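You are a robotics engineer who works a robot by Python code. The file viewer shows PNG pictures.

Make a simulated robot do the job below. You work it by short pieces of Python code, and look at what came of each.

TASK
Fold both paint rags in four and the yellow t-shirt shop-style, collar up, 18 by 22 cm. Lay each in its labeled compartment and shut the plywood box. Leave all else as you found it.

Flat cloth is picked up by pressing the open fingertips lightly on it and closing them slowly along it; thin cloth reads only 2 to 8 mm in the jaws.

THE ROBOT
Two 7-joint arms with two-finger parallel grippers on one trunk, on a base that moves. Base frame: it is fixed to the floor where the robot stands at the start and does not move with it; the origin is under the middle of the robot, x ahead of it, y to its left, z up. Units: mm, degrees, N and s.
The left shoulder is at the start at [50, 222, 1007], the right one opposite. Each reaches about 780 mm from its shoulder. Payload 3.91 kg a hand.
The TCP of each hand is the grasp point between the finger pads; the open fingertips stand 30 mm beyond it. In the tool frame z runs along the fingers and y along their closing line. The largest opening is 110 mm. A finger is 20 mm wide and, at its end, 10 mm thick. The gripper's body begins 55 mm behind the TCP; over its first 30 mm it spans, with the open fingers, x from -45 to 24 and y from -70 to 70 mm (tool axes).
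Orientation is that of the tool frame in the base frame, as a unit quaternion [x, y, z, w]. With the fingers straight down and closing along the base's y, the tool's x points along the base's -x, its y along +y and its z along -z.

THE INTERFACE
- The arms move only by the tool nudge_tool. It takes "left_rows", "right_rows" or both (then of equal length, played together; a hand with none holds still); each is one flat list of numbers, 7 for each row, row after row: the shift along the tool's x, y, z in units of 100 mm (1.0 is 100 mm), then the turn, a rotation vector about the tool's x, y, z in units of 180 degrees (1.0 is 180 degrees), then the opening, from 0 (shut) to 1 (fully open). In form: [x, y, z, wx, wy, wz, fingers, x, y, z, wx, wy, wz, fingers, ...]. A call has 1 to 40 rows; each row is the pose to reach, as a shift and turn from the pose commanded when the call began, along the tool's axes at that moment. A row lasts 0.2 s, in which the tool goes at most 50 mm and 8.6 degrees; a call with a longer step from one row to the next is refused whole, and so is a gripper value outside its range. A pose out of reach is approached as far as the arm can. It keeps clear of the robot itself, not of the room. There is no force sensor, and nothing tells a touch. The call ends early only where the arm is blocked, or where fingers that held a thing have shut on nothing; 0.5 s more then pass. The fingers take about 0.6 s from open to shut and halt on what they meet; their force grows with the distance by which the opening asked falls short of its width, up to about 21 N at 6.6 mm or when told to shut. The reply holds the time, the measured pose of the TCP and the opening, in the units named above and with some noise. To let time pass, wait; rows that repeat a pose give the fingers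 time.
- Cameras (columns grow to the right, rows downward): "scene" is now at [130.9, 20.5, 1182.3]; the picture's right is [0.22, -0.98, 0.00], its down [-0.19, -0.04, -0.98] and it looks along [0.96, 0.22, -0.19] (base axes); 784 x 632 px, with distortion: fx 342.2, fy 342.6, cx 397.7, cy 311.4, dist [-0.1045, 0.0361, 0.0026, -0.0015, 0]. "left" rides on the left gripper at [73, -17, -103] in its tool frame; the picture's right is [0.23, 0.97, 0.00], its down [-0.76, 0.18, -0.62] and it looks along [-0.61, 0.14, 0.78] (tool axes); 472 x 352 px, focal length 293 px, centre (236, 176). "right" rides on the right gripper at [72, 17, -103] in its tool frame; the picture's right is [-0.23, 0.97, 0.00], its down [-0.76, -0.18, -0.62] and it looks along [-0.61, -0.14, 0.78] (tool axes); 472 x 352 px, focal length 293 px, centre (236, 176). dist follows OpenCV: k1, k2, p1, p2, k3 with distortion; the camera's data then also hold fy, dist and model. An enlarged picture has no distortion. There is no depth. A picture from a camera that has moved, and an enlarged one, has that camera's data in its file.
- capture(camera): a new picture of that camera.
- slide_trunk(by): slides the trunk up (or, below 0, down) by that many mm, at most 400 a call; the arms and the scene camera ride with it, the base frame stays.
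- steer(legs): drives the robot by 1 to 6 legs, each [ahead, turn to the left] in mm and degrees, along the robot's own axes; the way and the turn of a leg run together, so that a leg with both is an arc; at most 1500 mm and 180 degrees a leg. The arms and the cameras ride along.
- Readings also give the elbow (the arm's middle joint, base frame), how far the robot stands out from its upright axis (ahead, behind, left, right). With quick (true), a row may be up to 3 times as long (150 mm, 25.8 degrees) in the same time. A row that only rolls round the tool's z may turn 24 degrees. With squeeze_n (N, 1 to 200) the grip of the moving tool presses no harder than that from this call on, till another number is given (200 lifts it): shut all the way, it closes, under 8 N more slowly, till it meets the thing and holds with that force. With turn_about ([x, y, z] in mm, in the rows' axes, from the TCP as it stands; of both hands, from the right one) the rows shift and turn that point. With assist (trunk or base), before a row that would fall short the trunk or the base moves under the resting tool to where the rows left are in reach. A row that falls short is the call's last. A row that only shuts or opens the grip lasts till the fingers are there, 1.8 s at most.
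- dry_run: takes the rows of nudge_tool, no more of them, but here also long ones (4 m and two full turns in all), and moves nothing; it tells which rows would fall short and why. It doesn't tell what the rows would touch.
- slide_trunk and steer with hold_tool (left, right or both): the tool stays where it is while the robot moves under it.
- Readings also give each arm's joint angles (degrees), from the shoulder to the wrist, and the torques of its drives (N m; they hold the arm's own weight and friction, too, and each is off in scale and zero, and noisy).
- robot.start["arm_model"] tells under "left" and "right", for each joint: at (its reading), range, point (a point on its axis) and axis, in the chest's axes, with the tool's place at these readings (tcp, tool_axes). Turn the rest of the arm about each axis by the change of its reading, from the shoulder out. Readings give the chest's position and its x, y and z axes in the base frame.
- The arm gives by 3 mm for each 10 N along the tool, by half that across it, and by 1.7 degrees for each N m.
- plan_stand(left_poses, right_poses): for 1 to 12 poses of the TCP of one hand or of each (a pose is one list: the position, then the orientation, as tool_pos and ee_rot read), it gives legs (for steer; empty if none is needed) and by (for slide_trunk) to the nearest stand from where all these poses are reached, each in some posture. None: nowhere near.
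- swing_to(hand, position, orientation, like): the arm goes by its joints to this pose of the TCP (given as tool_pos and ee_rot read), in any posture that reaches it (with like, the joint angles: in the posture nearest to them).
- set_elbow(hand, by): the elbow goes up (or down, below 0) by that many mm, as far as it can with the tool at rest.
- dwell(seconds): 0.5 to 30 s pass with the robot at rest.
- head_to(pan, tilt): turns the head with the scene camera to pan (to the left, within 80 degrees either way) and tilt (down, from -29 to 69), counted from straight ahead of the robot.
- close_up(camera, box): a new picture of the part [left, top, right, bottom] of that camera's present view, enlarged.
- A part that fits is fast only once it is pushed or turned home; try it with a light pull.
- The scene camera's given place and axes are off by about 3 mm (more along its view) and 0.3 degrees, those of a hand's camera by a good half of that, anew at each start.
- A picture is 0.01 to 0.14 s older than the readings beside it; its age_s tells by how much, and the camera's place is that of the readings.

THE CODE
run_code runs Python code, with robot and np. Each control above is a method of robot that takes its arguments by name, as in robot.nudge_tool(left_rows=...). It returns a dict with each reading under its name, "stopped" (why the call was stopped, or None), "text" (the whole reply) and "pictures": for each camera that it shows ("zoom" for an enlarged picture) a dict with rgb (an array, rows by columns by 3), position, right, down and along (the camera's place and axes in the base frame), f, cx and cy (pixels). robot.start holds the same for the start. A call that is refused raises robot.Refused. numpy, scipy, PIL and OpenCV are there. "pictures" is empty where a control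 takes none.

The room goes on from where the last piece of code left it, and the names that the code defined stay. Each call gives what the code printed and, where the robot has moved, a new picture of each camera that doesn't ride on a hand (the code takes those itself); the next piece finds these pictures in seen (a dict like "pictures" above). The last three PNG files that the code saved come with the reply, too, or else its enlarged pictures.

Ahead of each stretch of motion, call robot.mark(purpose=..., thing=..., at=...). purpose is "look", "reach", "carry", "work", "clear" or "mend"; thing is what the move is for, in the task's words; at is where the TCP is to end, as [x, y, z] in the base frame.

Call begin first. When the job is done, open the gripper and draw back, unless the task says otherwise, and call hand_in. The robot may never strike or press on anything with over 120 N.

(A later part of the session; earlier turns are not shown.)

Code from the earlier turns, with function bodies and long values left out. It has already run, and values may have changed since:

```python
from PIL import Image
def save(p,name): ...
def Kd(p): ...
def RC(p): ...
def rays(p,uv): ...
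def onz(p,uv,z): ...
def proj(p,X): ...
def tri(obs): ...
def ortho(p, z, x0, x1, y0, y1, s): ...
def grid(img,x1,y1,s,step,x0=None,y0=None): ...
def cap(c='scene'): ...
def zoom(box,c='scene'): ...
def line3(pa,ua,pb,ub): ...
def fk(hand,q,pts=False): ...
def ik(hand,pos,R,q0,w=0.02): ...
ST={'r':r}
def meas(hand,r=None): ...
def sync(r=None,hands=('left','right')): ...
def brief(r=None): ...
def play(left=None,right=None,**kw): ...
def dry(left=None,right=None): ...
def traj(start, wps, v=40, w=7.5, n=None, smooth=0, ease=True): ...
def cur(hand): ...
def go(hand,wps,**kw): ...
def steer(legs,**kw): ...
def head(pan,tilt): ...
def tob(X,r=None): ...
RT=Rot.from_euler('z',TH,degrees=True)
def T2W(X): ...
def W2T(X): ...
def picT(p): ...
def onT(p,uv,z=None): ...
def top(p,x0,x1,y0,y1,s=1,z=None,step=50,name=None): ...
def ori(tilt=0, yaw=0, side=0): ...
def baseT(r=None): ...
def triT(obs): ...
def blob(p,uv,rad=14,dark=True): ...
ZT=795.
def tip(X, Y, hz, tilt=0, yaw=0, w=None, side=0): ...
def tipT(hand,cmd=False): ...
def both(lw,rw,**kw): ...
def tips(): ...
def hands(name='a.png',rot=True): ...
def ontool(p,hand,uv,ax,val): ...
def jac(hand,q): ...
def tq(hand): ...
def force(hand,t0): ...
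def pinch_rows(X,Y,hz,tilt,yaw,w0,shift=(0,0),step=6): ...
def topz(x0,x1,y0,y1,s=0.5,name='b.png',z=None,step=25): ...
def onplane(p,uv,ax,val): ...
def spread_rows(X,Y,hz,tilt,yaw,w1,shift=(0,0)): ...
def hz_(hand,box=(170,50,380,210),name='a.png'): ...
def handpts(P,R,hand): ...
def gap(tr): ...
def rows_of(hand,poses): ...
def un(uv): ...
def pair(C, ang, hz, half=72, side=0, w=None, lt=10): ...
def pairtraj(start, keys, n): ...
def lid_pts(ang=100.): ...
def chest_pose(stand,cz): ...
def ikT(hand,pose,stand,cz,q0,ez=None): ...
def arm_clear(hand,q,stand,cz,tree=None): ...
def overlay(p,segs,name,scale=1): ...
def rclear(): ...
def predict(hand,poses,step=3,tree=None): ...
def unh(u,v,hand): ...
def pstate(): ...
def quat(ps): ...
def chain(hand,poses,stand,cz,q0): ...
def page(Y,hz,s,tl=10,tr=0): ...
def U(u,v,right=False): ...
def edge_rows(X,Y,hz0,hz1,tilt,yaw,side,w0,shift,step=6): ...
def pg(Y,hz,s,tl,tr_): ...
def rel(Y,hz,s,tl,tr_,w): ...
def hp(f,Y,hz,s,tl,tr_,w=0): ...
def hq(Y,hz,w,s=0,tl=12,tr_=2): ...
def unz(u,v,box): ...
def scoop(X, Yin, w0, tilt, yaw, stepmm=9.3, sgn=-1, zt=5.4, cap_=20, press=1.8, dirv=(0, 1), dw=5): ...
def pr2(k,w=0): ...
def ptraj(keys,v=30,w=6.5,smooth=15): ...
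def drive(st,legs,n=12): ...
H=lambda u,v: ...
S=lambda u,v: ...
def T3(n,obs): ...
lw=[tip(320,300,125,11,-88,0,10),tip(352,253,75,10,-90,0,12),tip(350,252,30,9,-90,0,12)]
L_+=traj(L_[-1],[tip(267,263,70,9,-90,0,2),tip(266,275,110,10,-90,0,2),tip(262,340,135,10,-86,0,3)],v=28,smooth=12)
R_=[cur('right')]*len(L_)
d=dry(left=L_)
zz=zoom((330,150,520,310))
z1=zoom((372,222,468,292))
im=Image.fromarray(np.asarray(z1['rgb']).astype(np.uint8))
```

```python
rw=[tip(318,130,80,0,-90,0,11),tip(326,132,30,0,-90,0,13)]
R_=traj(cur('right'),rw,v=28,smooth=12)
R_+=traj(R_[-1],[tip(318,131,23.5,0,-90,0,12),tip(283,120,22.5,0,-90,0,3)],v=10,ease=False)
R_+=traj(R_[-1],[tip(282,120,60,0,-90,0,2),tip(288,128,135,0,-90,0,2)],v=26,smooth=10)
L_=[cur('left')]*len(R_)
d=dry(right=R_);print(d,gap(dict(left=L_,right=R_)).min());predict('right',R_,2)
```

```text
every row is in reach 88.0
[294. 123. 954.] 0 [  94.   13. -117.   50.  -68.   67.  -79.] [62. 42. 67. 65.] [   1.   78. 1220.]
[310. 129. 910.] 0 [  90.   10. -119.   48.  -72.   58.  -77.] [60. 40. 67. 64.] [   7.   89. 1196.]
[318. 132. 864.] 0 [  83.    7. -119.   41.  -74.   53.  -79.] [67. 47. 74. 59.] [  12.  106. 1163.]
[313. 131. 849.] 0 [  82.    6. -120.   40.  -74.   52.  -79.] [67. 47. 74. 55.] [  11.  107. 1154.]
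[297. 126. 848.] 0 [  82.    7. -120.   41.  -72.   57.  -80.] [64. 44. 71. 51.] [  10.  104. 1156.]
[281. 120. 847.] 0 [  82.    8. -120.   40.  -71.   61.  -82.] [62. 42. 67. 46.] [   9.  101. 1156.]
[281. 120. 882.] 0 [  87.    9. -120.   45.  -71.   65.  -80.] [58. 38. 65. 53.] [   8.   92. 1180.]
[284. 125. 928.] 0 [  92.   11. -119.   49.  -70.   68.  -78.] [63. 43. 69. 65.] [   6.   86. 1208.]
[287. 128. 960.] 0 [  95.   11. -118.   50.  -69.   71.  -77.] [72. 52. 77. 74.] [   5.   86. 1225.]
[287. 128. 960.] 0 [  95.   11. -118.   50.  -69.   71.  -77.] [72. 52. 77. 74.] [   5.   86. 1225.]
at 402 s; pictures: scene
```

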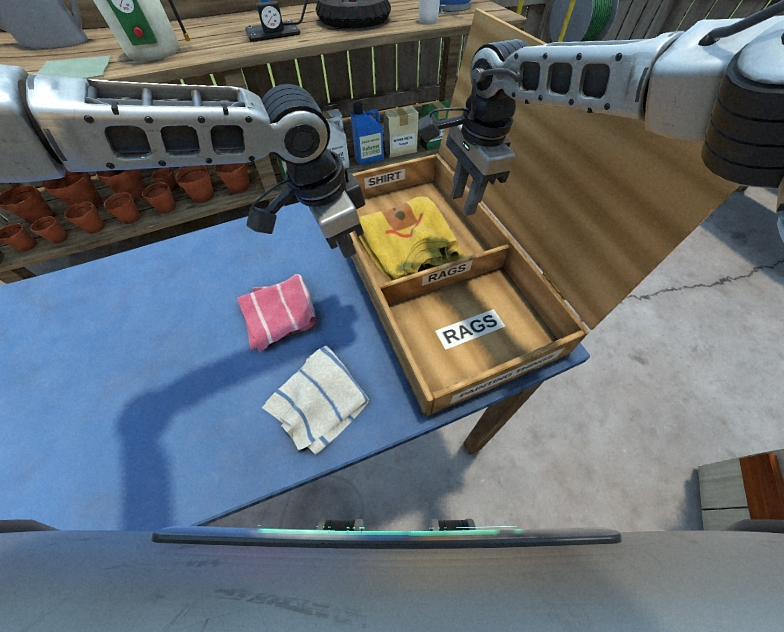

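```python
L_=traj(cur('left'),[tip(150,470,150,12,-45,40,0)],n=len(R_))
d=dry(left=L_,right=R_);print(d);assert 'every row' in d
robot.mark(purpose='mend',thing='yellow t-shirt',at=[float(v) for v in tip(283,120,22.5,0,-90,0,3)[0]])
play(left=L_,right=R_);tips();print(rclear())
zz=zoom((330,150,520,310));save(zz,'c.png')
im=ortho(picT(zz),ZT+28,200,560,20,330,0.45);Image.fromarray(grid(im,560,330,0.45,25)).save('b.png')
zr=hz_('right',(140,0,360,130),'a.png')
```

```text
every row is in reach
t 405.8 l [149.5 470.6 149.4] d [-0.5  0.6 -0.6] w 39.8 | r [287.3 128.3 134.3] d [-0.7  0.3 -0.7] w 0.0
(array([74., 54., 79., 74.]), array([   6.,   88., 1226.]))
at 406 s; pictures: scene, c.png, b.png, a.png
```

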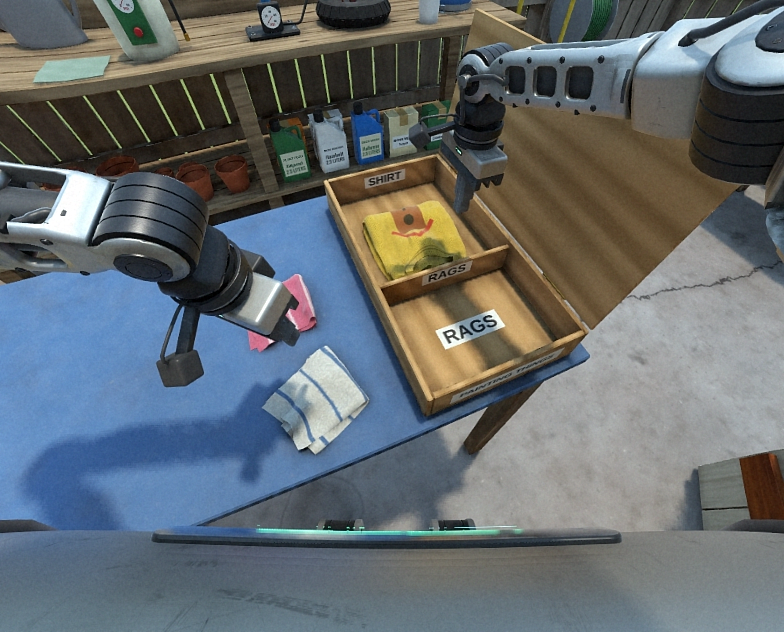

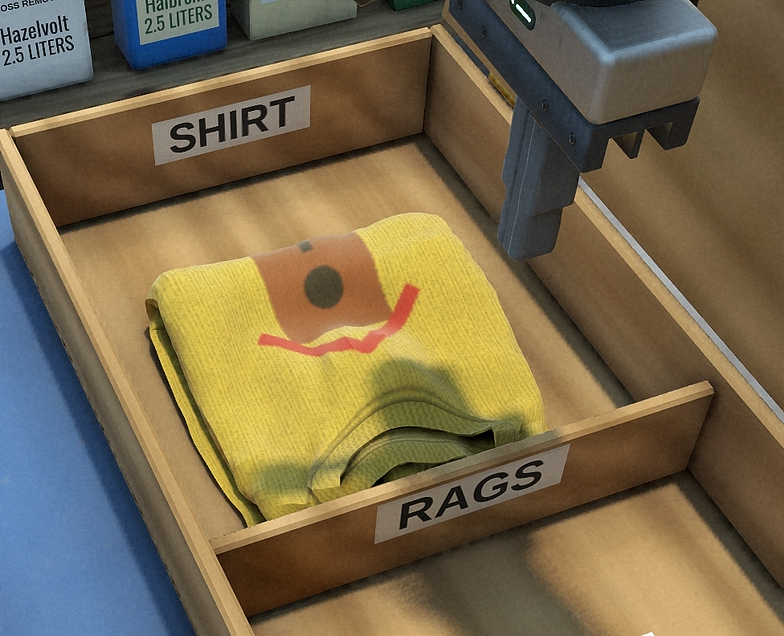

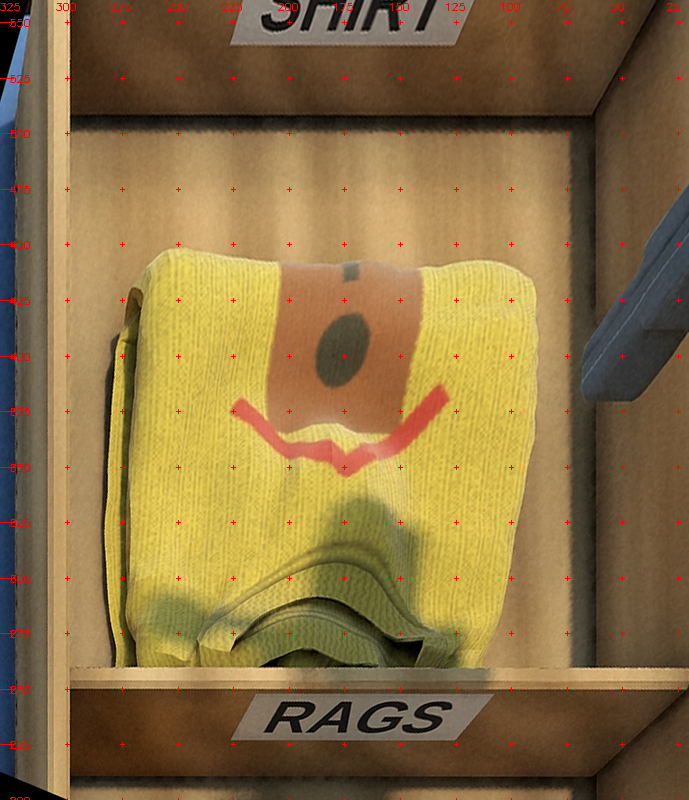

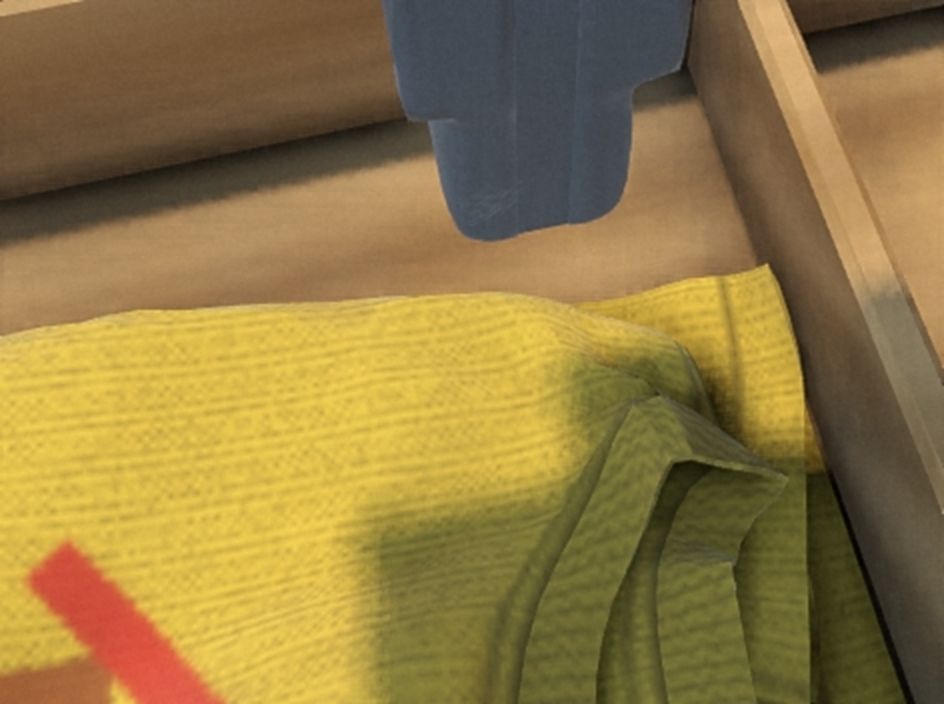

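```python
zw=topz(0,220,350,570,0.25,'b.png',ZT+9)
save(zw,'a.png')
a=cap('left');im=Image.fromarray(np.asarray(a['rgb'])[::-1,::-1].astype(np.uint8)).resize((944,704),Image.LANCZOS);im.save('c.png')
```

```text
at 406 s; pictures: b.png, a.png, c.png
```

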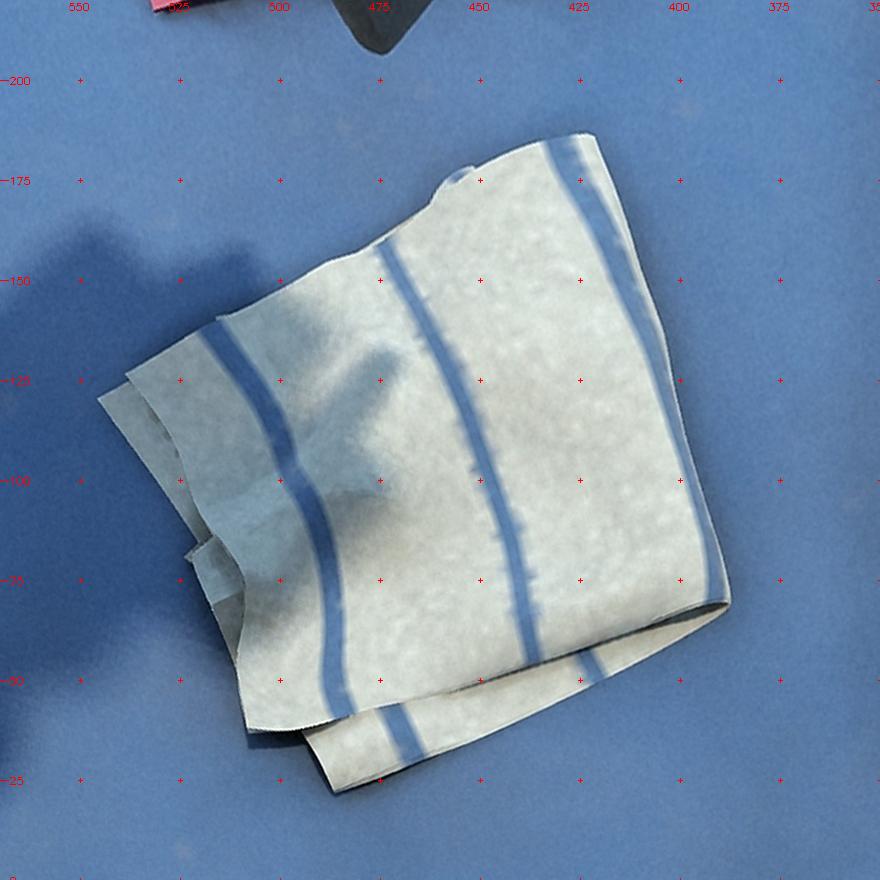

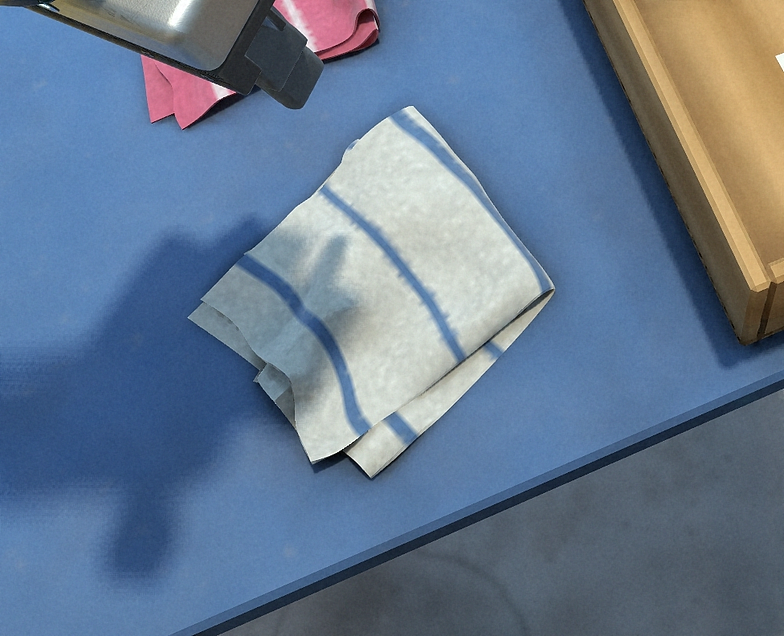

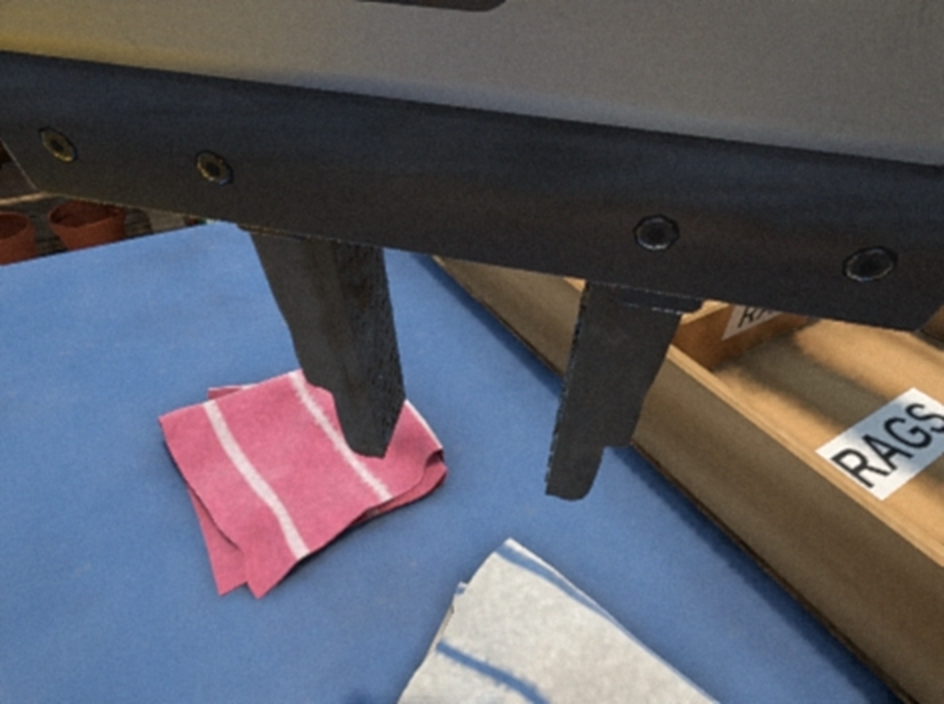

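```python
from scipy.spatial import cKDTree
def wallpts():
    P=[]
    for x in np.arange(14,541,4):
        for y in (304,311,318,38,46):
            for z in(870,850,830): P.append([x,y,z])
    for y in np.arange(38,318,4):
        for x,z0 in((14,870),(22,870),(226,861),(234,861),(532,870),(540,870)):
            for z in(z0,z0-20,z0-40): P.append([x,y,z])
    return cKDTree(np.array(P,float))
WALL=wallpts()
def densehand(ps,hand):
    P,R=W2T(ps[0]),RT.inv()*ps[1];w=(ps[2] or 0)*110;s_=17 if hand=='right' else -17
    pts=[[x,y,-55] for x in np.linspace(-45,24,12) for y in np.linspace(-59,59,20)]
    pts+=[[72+x,s_+y,-103+z_] for x in(-18,2,22) for y in(-18,0,18) for z_ in(20,0)]
    pts+=[[x,sg*(w/2+(10 if z_>16 else 16+(16-z_)*0.13)),z_] for x in(-10,0,10) for sg in(-1,1) for z_ in np.arange(30,-55,-5)]
    return P+R.apply(np.array(pts,float))
def wclear(ps,hand): return round(WALL.query(densehand(ps,hand))[0].min())
def rp(k,w=0):
    # left = far hand (camera away), right = near hand; ang = direction of the fold
    Cx,Cy,ang,hz,half,side,lt,rt=k
    u=np.array([np.cos(np.radians(ang)),np.sin(np.radians(ang))]);C=np.array([Cx,Cy],float)
    l_=C+half*u;r_=C-half*u
    return tip(l_[0],l_[1],hz+0.17*abs(lt),lt,-180+ang,w,-side),tip(r_[0],r_[1],hz+0.17*abs(rt),rt,ang,w,side)
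st=baseT();cz=ST['r']['chest position'][2]
def test(keys,ql,qr):
    for k,w_ in keys:
        l_,r_=rp(k,w_);ql,el=ikT('left',l_,st,cz,ql);qr,er=ikT('right',r_,st,cz,qr)
        print(k[:4],round(el),ql.round(),round(er),qr.round(),*arm_clear('right',qr,st,cz),'wall',wclear(l_,'left'),wclear(r_,'right'),'gap',gap(dict(left=[l_],right=[r_])))
ql=np.array([90,30,-110,110,70,-70,-60.]);qr=np.array([95,20,-110,105,-80,70,-100.])
test([((127,406,16,6.3,49,6,3,8),36),((127,440,10,200,49,0,3,10),0),((125,280,0,200,49,0,3,10),0),((125,278,0,125,49,0,3,10),0),((125,172,0,20,49,-3,3,10),0),((125,168,0,17,49,-3,3,10),36)],ql,qr)
test([((292,422,0,6.3,54,6,0,8),36),((270,460,0,200,54,0,0,10),0)],ql,qr)
```

```text
(127, 406, 16, 6.3) 0 [  79.   28. -112.   98.   81.  -69.  -68.] 0 [  82.    5. -120.  106. -114.   55. -108.] [ 71.  51.  78. 282.] [  14.  111. 1155.] wall 28 7 gap [25.]
(127, 440, 10, 200) 0 [ 99.  44. -99. 119.  97. -84. -74.] 0 [103.  -0. -98. 114. -91.  76. -97.] [146. 126. 153. 363.] [  23.  143. 1273.] wall 173 161 gap [28.]
(125, 280, 0, 200) 0 [ 96.  11. -96.  87.  99. -85. -83.] 0 [ 105.   29. -103.  127.  -93.   75. -104.] [ 91.  71.  96. 220.] [ -61.   15. 1272.] wall 126 126 gap [28.]
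(125, 278, 0, 125) 0 [  89.   10. -101.   85.   93.  -78.  -83.] 0 [  96.   28. -111.  126. -107.   70. -101.] [ 50.  30.  57. 205.] [ -49.   18. 1228.] wall 53 52 gap [28.]
(125, 172, 0, 20) 0 [  74.  -15. -104.   42.   91.  -69.  -99.] 0 [  87.   39. -124.  116. -122.   58. -113.] [63. 43. 42. 87.] [ -99.  -21. 1184.] wall 40 28 gap [28.]
(125, 168, 0, 17) 0 [  73.  -17. -104.   39.   91.  -69. -101.] 0 [  87.   40. -124.  116. -122.   57. -114.] [65. 45. 42. 82.] [-101.  -22. 1183.] wall 39 25 gap [28.]
(292, 422, 0, 6.3) 0 [  76.   21. -105.   59.   86.  -72. -117.] 0 [  79.  -12. -115.   61.  -92.   55. -124.] [158. 138. 165. 320.] [  36.  202. 1142.] wall 38 38 gap [31.]
(270, 460, 0, 200) 0 [  96.   41.  -97.   88.   94.  -87. -111.] 0 [ 102.  -14. -102.   76.  -84.   75. -113.] [199. 180. 207. 397.] [  39.  212. 1264.] wall 182 182 gap [34.]
at 406 s; pictures: none, as the robot has not moved
```

```python
lw=[tip(205,490,150,8,-95,36,0),tip(195,450,110,9,-150,34,-4),tip(176,423,48,9,-164,34,-5)]
rw=[tip(235,290,140,0,-65,20,2),tip(110,370,130,3,-15,34,4),tip(80,396,48,4,9,34,5)]
tr=both(lw,rw,v=36,smooth=25)
d=dry(**tr);print(d,gap(tr));predict('right',tr['right'],2)
print([wclear(x,'right') for x in tr['right']],[wclear(x,'left') for x in tr['left']])
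```

```text
every row is in reach [229. 199. 168. 137. 103.  77.  62.  57.  59.  56.  47.  38.  28.  23.  26.  23.  26.  24.]
[282. 143. 960.] 0 [  97.   11. -119.   54.  -68.   70.  -76.] [75. 55. 82. 86.] [   4.   85. 1231.]
[263. 202. 962.] 0 [  99.   10. -118.   66.  -70.   68.  -74.] [ 88.  68.  95. 136.] [   6.   91. 1245.]
[243. 260. 964.] 0 [ 101.    7. -118.   73.  -72.   67.  -72.] [104.  84. 111. 186.] [  12.  106. 1253.]
[217. 299. 964.] 0 [ 102.    5. -117.   81.  -74.   65.  -74.] [114.  94. 121. 218.] [  14.  112. 1260.]
[185. 320. 961.] 0 [ 103.    6. -117.   91.  -78.   63.  -78.] [115.  95. 122. 233.] [  11.  108. 1266.]
[152. 341. 958.] 0 [ 104.    6. -116.   99.  -81.   61.  -82.] [118.  98. 125. 252.] [  10.  108. 1271.]
[120. 361. 954.] 0 [ 105.    6. -116.  106.  -85.   59.  -86.] [123. 103. 130. 273.] [  11.  113. 1273.]
[ 98. 377. 926.] 0 [ 102.    3. -119.  109.  -91.   55.  -92.] [120. 100. 127. 290.] [  19.  122. 1258.]
[ 82. 390. 882.] 0 [  97.   -0. -123.  108.  -97.   51. -100.] [117.  97. 124. 296.] [  28.  136. 1231.]
[ 78. 393. 873.] 0 [  96.   -1. -124.  107.  -99.   50. -101.] [118.  98. 125. 296.] [  29.  140. 1225.]
[79, 74, 72, 72, 70, 65, 63, 61, 60, 58, 57, 56, 55, 50, 41, 37, 38, 38] [148, 152, 156, 161, 167, 172, 176, 171, 162, 153, 144, 135, 127, 119, 109, 92, 74, 67]
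at 406 s; pictures: scene
```

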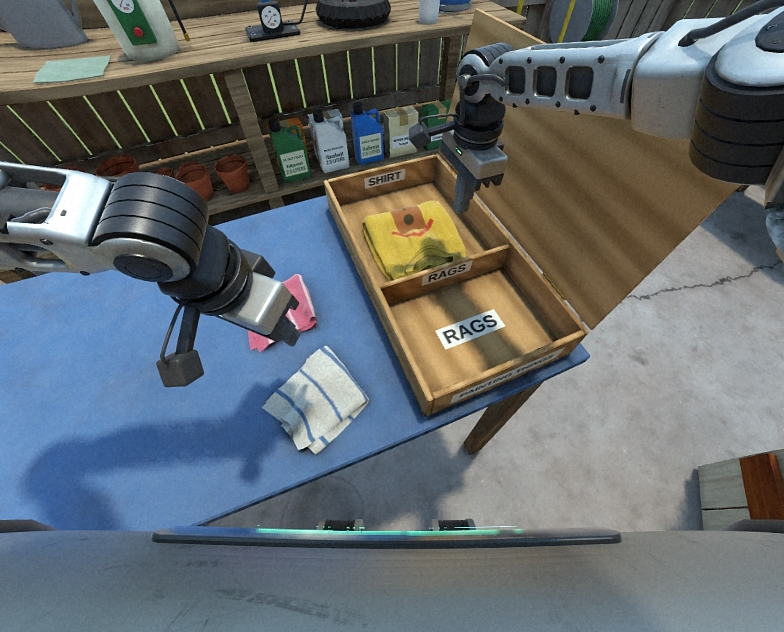

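```python
robot.mark(purpose='reach',thing='white paint rag',at=[float(v) for v in tip(80,396,8)[0]])
play(**tr);tips();print(rclear())
a,b=hands('a.png')
im=ortho(picT(a),ZT+9,100,230,350,480,0.25);im2=ortho(picT(b),ZT+9,20,150,330,460,0.25)
Image.fromarray(np.hstack([grid(im,230,480,0.25,25),grid(im2,150,460,0.25,25)])).save('c.png')
```

```text
t 409.9 l [175.  423.2  47.4] d [-1.   0.2 -0.6] w 33.7 | r [ 78.3 396.7  48. ] d [-1.7  0.7 -0. ] w 33.7
(array([121., 101., 128., 297.]), array([  30.,  142., 1227.]))
at 410 s; pictures: scene, a.png, c.png
```

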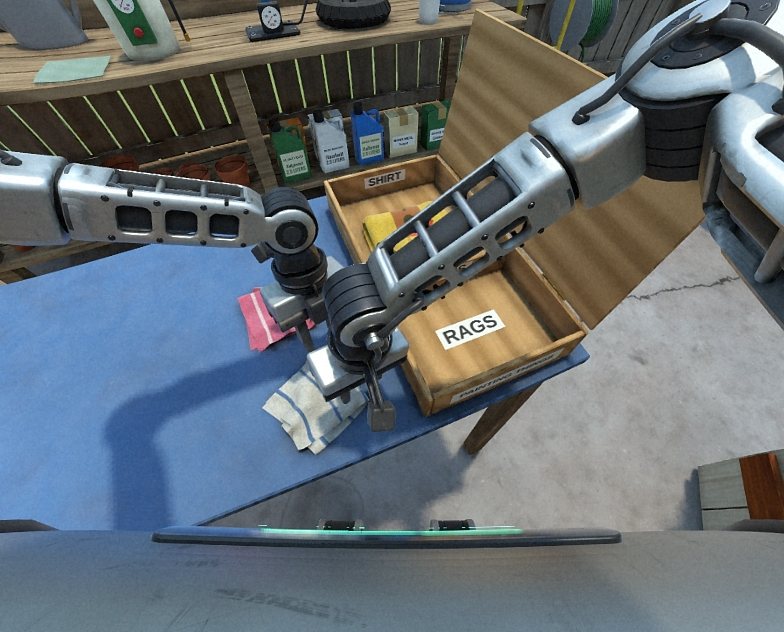

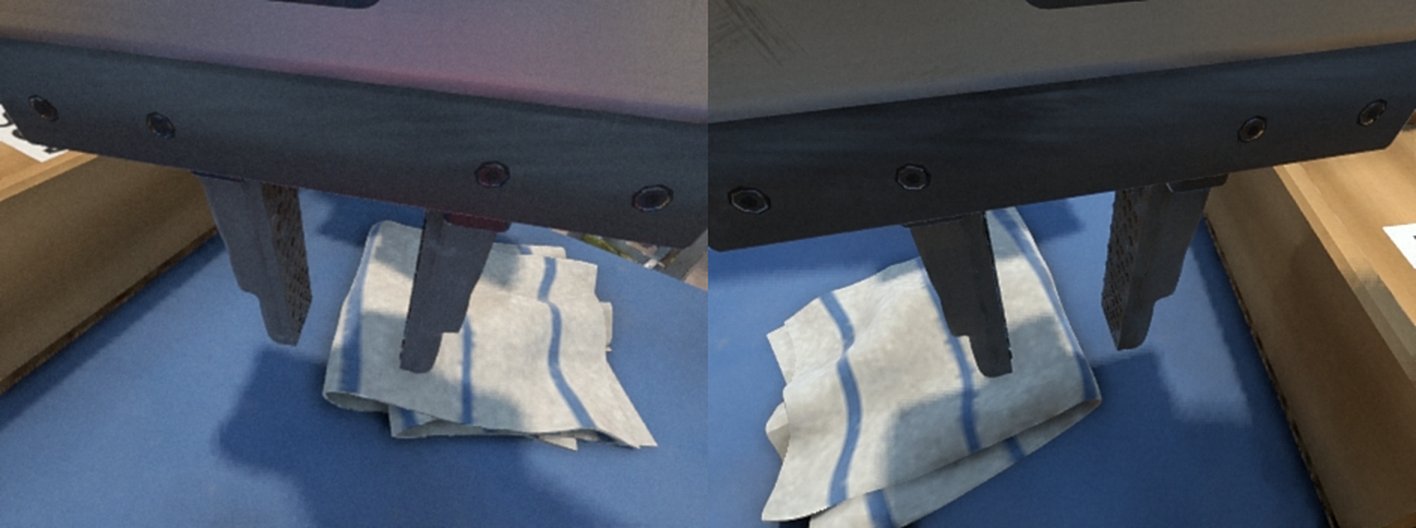

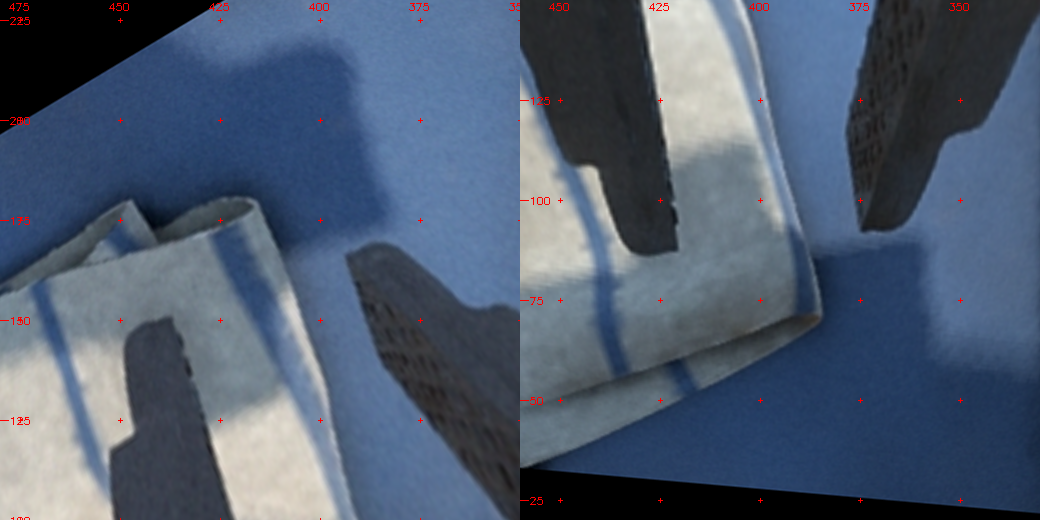

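```python
zl=hz_('left',(20,20,280,150),'b.png');zr=hz_('right',(190,0,460,200),'c.png')
```

```text
at 410 s; pictures: b.png, c.png
```

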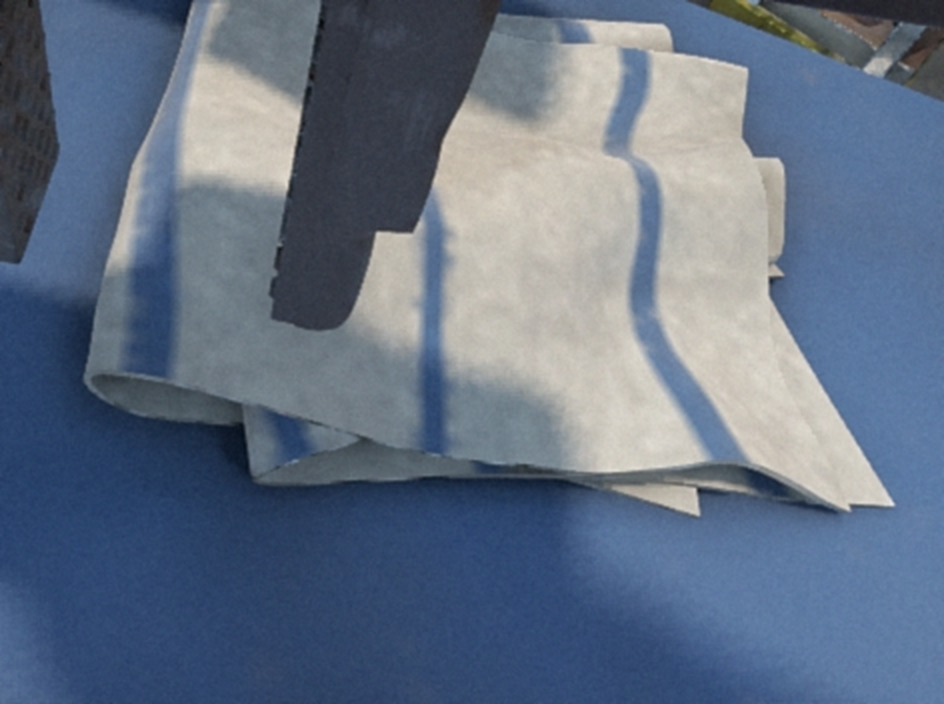

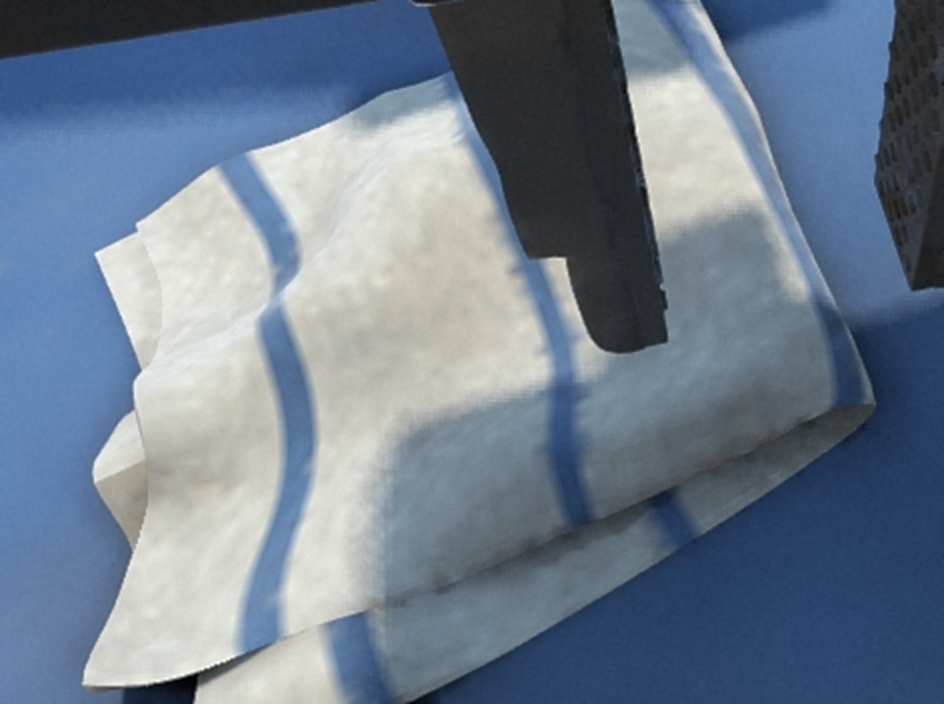

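```python
for nm,uv,zs in(('inner corner',(255,478),(7,9)),('inner fold at L1',(245,408),(8,10)),('L1 edge a',(250,404),(11,14)),('L1 edge b',(370,440),(9,12)),('L1 edge c',(560,465),(9,12)),('outer fold end',(86,378),(9,12)),('L1 at stripe',(150,373),(13,16)),('L4 edge',(200,423),(6,7)),('L3 edge',(400,479),(6,7))):
    print(nm,[onplane(zl,[H(*uv)],2,ZT+z_)[0].round(1).tolist() for z_ in zs])
print(triT([(zl,H(86,378)),(zw,[413,107])]),triT([(zl,H(255,478)),(zw,[356,141])]),triT([(zl,H(893,505)),(zw,[188,317])]),triT([(zl,H(848,510)),(zw,[200,299])]))
```

```text
inner corner [[178.2, 447.3, 7.0], [179.2, 447.4, 9.0]]
inner fold at L1 [[168.7, 440.7, 8.0], [169.9, 440.9, 10.0]]
L1 edge a [[169.4, 441.4, 11.0], [171.1, 441.6, 14.0]]
L1 edge b [[163.1, 460.9, 9.0], [165.0, 460.8, 12.0]]
L1 edge c [[149.8, 489.8, 9.0], [151.9, 489.2, 12.0]]
outer fold end [[179.0, 415.8, 9.0], [180.5, 416.5, 12.0]]
L1 at stripe [[174.6, 425.1, 13.0], [176.3, 425.7, 16.0]]
L4 edge [[174.1, 435.3, 6.0], [174.6, 435.5, 7.0]]
L3 edge [[164.9, 467.7, 6.0], [165.5, 467.7, 7.0]]
(array([182. , 419.4, 810.4]), [2.1, 2.1]) (array([178.4, 450.2, 803. ]), [2.9, 2.9]) (array([121.8, 545. , 799.8]), [1.4, 1.4]) (array([127.7, 537.9, 800.4]), [1.7, 1.7])
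at 410 s; pictures: none, as the robot has not moved
```

```python
dv=(np.sin(np.radians(10)),-np.cos(np.radians(10)))
S_r=scoop(77,406,34,8,10,stepmm=4.3,sgn=1,cap_=11,dirv=dv)
R_=traj(cur('right'),[S_r[0]],v=12)+S_r[1:]
n0=len(R_)
lA=tip(188.7,430,7.3,-2,-159,34,3);lB=tip(199.7,404.2,7.3,-2,-159,34,3)
L_=traj(cur('left'),[tip(188.7,430,28,-2,-159,34,3),lA],v=8,w=2.5,n=n0,smooth=3)
L_+=traj(lA,[lB],v=7,ease=False)+traj(lB,[tip(199,404,22,-1,-160,34,2),tip(180,412,42,6,-163,34,-4)],v=14,w=4,smooth=5)
R_+=[R_[-1]]*(len(L_)-len(R_))
d=dry(left=L_,right=R_);print(d,gap(dict(left=L_,right=R_)));print([wclear(x,'right') for x in R_],[wclear(x,'left') for x in L_])
print(onplane(b,[U(1205,220,1),U(1330,520,1)],2,ZT+5.4).round(),onplane(b,[U(1275,168,1),U(1414,320,1)],2,870).round())
```

```text
every row is in reach [25. 29. 32. 35. 35. 32. 29. 29. 30. 29. 28. 28. 26. 26. 27. 28. 31. 30. 31. 32. 32.]
[36, 31, 23, 11, 7, 6, 5, 4, 5, 5, 5, 5, 5, 5, 5, 5, 5, 5, 5, 5, 5] [66, 65, 63, 62, 61, 60, 59, 56, 52, 49, 48, 43, 38, 34, 30, 26, 31, 40, 47, 53, 55]
[[168. 315.   5.]
 [ 23. 316.   5.]] [[120. 314.  75.]
 [ 54. 305.  75.]]
at 410 s; pictures: scene
```

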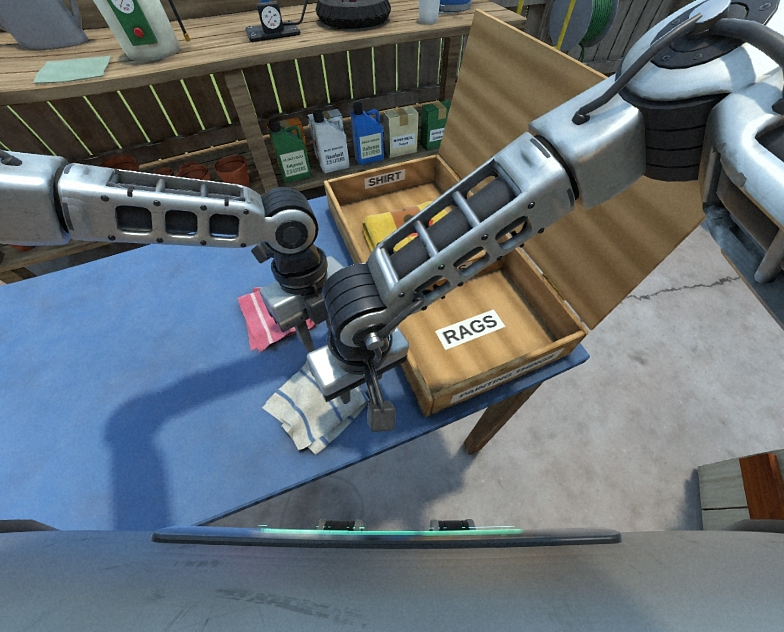

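```python
dv=(np.sin(np.radians(6)),-np.cos(np.radians(6)))
S_r=scoop(76,409,33,6,6,stepmm=3.6,sgn=1,cap_=8,dirv=dv)
R_=traj(cur('right'),[S_r[0]],v=12)+S_r[1:]
R_+=[R_[-1]]*(len(L_)-len(R_))
d=dry(left=L_,right=R_);print(d,gap(dict(left=L_,right=R_)));print([wclear(x,'right') for x in R_])
print([(W2T(x[0]+30*x[1].apply([0,0,1]))-[0,0,ZT]).round(1).tolist() for x in S_r])
```

```text
every row is in reach [25. 27. 30. 30. 29. 29. 26. 25. 23. 25. 24. 22. 21. 21. 23. 26. 28. 27. 28. 26. 26.]
[36, 33, 24, 14, 10, 11, 11, 12, 14, 14, 14, 14, 14, 14, 14, 14, 14, 14, 14, 14, 14]
[[77.7, 392.7, 6.8], [77.3, 396.4, 6.9], [77.1, 398.9, 7.0], [76.8, 401.4, 6.8], [76.5, 404.6, 6.4], [76.5, 404.6, 6.4], [76.5, 404.6, 6.4]]
at 410 s; pictures: scene
```

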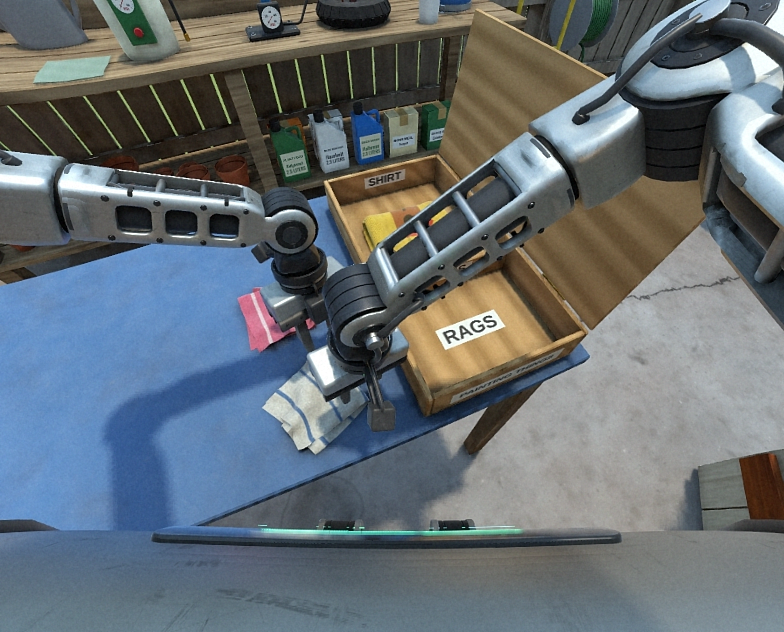

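```python
S_r=scoop(78,409,33,6.5,6,stepmm=3.6,sgn=1,cap_=8,dirv=dv)
R_=traj(cur('right'),[S_r[0]],n=6)+S_r[1:]
L_=traj(cur('left'),[tip(188.7,430,28,-2,-159,34,3),lA],v=8,w=2.5,n=6,smooth=3);L_+=[lA]*(len(R_)-7)
L_+=traj(lA,[lB],v=7,ease=False)+traj(lB,[tip(199,404,22,-1,-160,34,2),tip(180,412,42,6,-163,34,-4)],v=14,w=4,smooth=5)
R_+=[R_[-1]]*(len(L_)-len(R_))
d=dry(left=L_,right=R_);print(d,gap(dict(left=L_,right=R_)));assert 'every row' in d
robot.mark(purpose='mend',thing='white paint rag',at=[float(v) for v in lB[0]])
play(left=L_,right=R_);tips()
a,b=hands('a.png');zl=hz_('left',(20,20,280,150),'b.png')
im=ortho(picT(a),ZT+9,60,230,370,570,0.25);Image.fromarray(grid(im,230,570,0.25,25)).save('c.png')
```

```text
every row is in reach [24. 23. 24. 23. 25. 25. 25. 24. 25. 24. 24. 21. 20. 20. 22. 25. 27. 26. 27. 25. 25.]
t 419.5 l [179.3 412.   41.9] d [-0.7  0.  -0.1] w 33.7 | r [ 77.6 405.1   8.1] d [-0.9  0.5  1.6] w 4.8
at 420 s; pictures: scene, a.png, b.png, c.png
```

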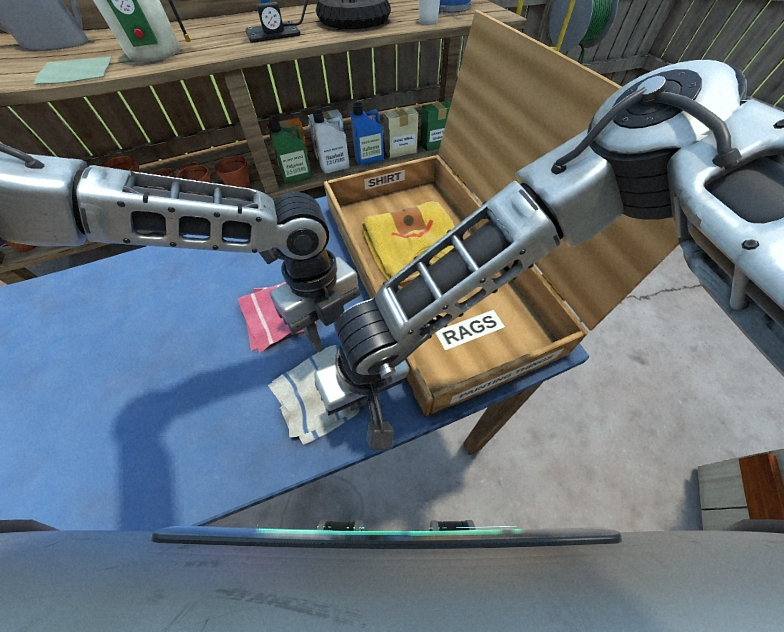

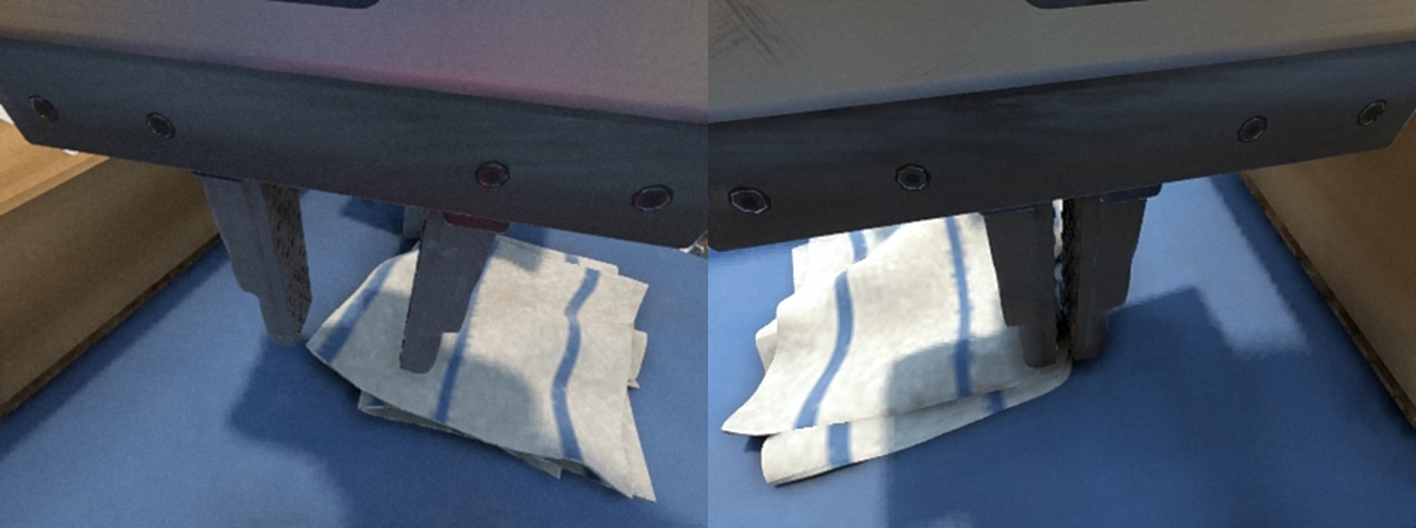

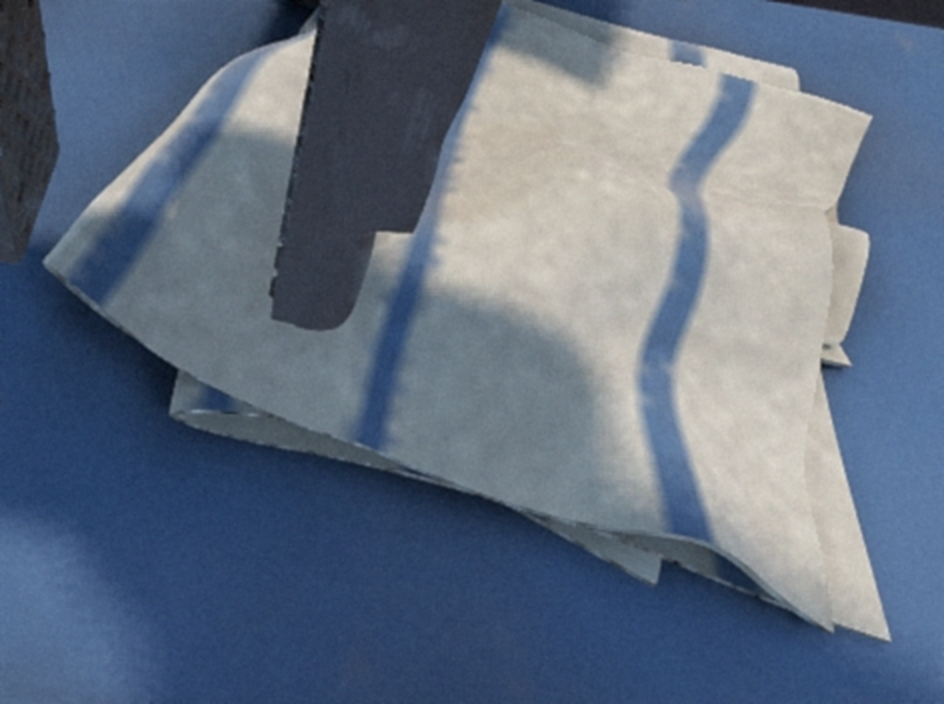

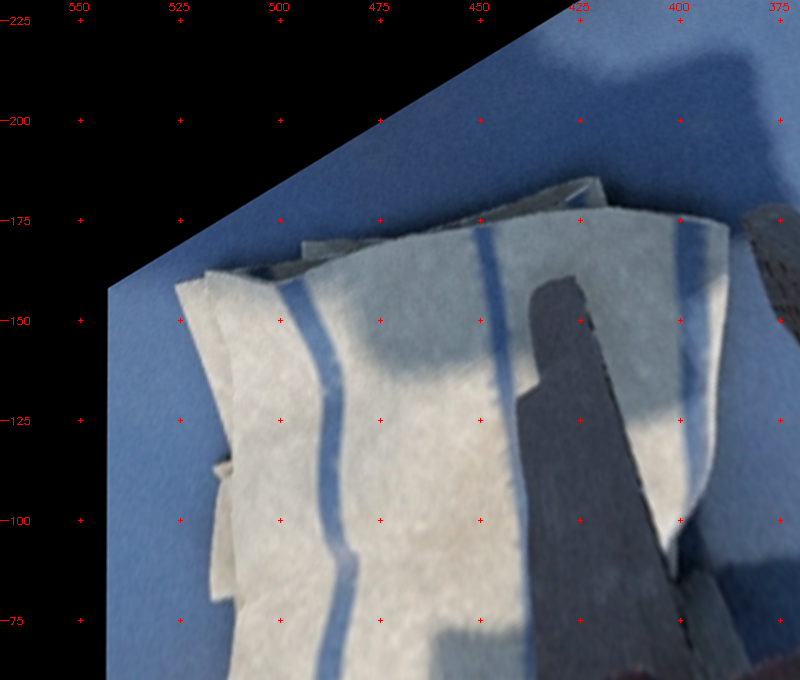

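```python
lw=[tip(194,398,30,0,-180,0,0),tip(192,397,5.2,0,-180,0,0)]
L_=traj(cur('left'),lw,v=12,w=5,smooth=4)
L_+=traj(L_[-1],[tip(165,397,5.4,0,-180,0,0)],v=7,ease=False)
L_+=traj(L_[-1],[tip(176,398,10,0,-180,0,0),tip(190,412,30,0,-178,22,-2),tip(190,420,38,0,-176,28,-4)],v=12,smooth=4)
R_=traj(cur('right'),[tip(78,405,17,17,6,0,6)],n=5);R_+=[R_[-1]]*(len(L_)-len(R_))
d=dry(left=L_,right=R_);print(d,gap(dict(left=L_,right=R_)));print([wclear(x,'right') for x in R_],[wclear(x,'left') for x in L_])
```

```text
every row is in reach [29. 39. 44. 49. 46. 45. 45. 45. 38. 32. 26. 20. 25. 30. 36. 43. 48. 50.]
[15, 16, 17, 18, 19, 19, 19, 19, 19, 19, 19, 19, 19, 19, 19, 19, 19, 19] [55, 52, 50, 47, 44, 36, 28, 25, 25, 25, 25, 25, 27, 32, 39, 46, 53, 55]
at 420 s; pictures: scene
```

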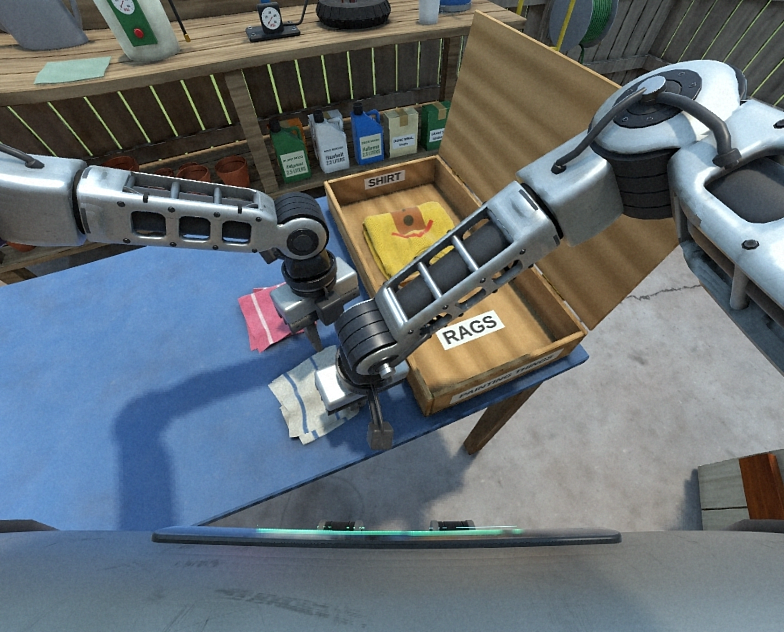

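```python
robot.mark(purpose='mend',thing='white paint rag',at=[float(v) for v in tip(165,397,5.4,0,-180)[0]])
play(left=L_,right=R_);tips()
a,b=hands('a.png');zl=hz_('left',(90,30,290,180),'b.png')
im=ortho(picT(a),ZT+9,80,230,370,550,0.2);Image.fromarray(grid(im,230,550,0.2,25)).save('c.png')
```

```text
t 423.7 l [189.9 420.5  38.2] d [-0.1  0.5  0.2] w 28.9 | r [ 76.8 404.9  17.6] d [-1.2 -0.1  0.6] w 3.1
at 424 s; pictures: scene, a.png, b.png, c.png
```

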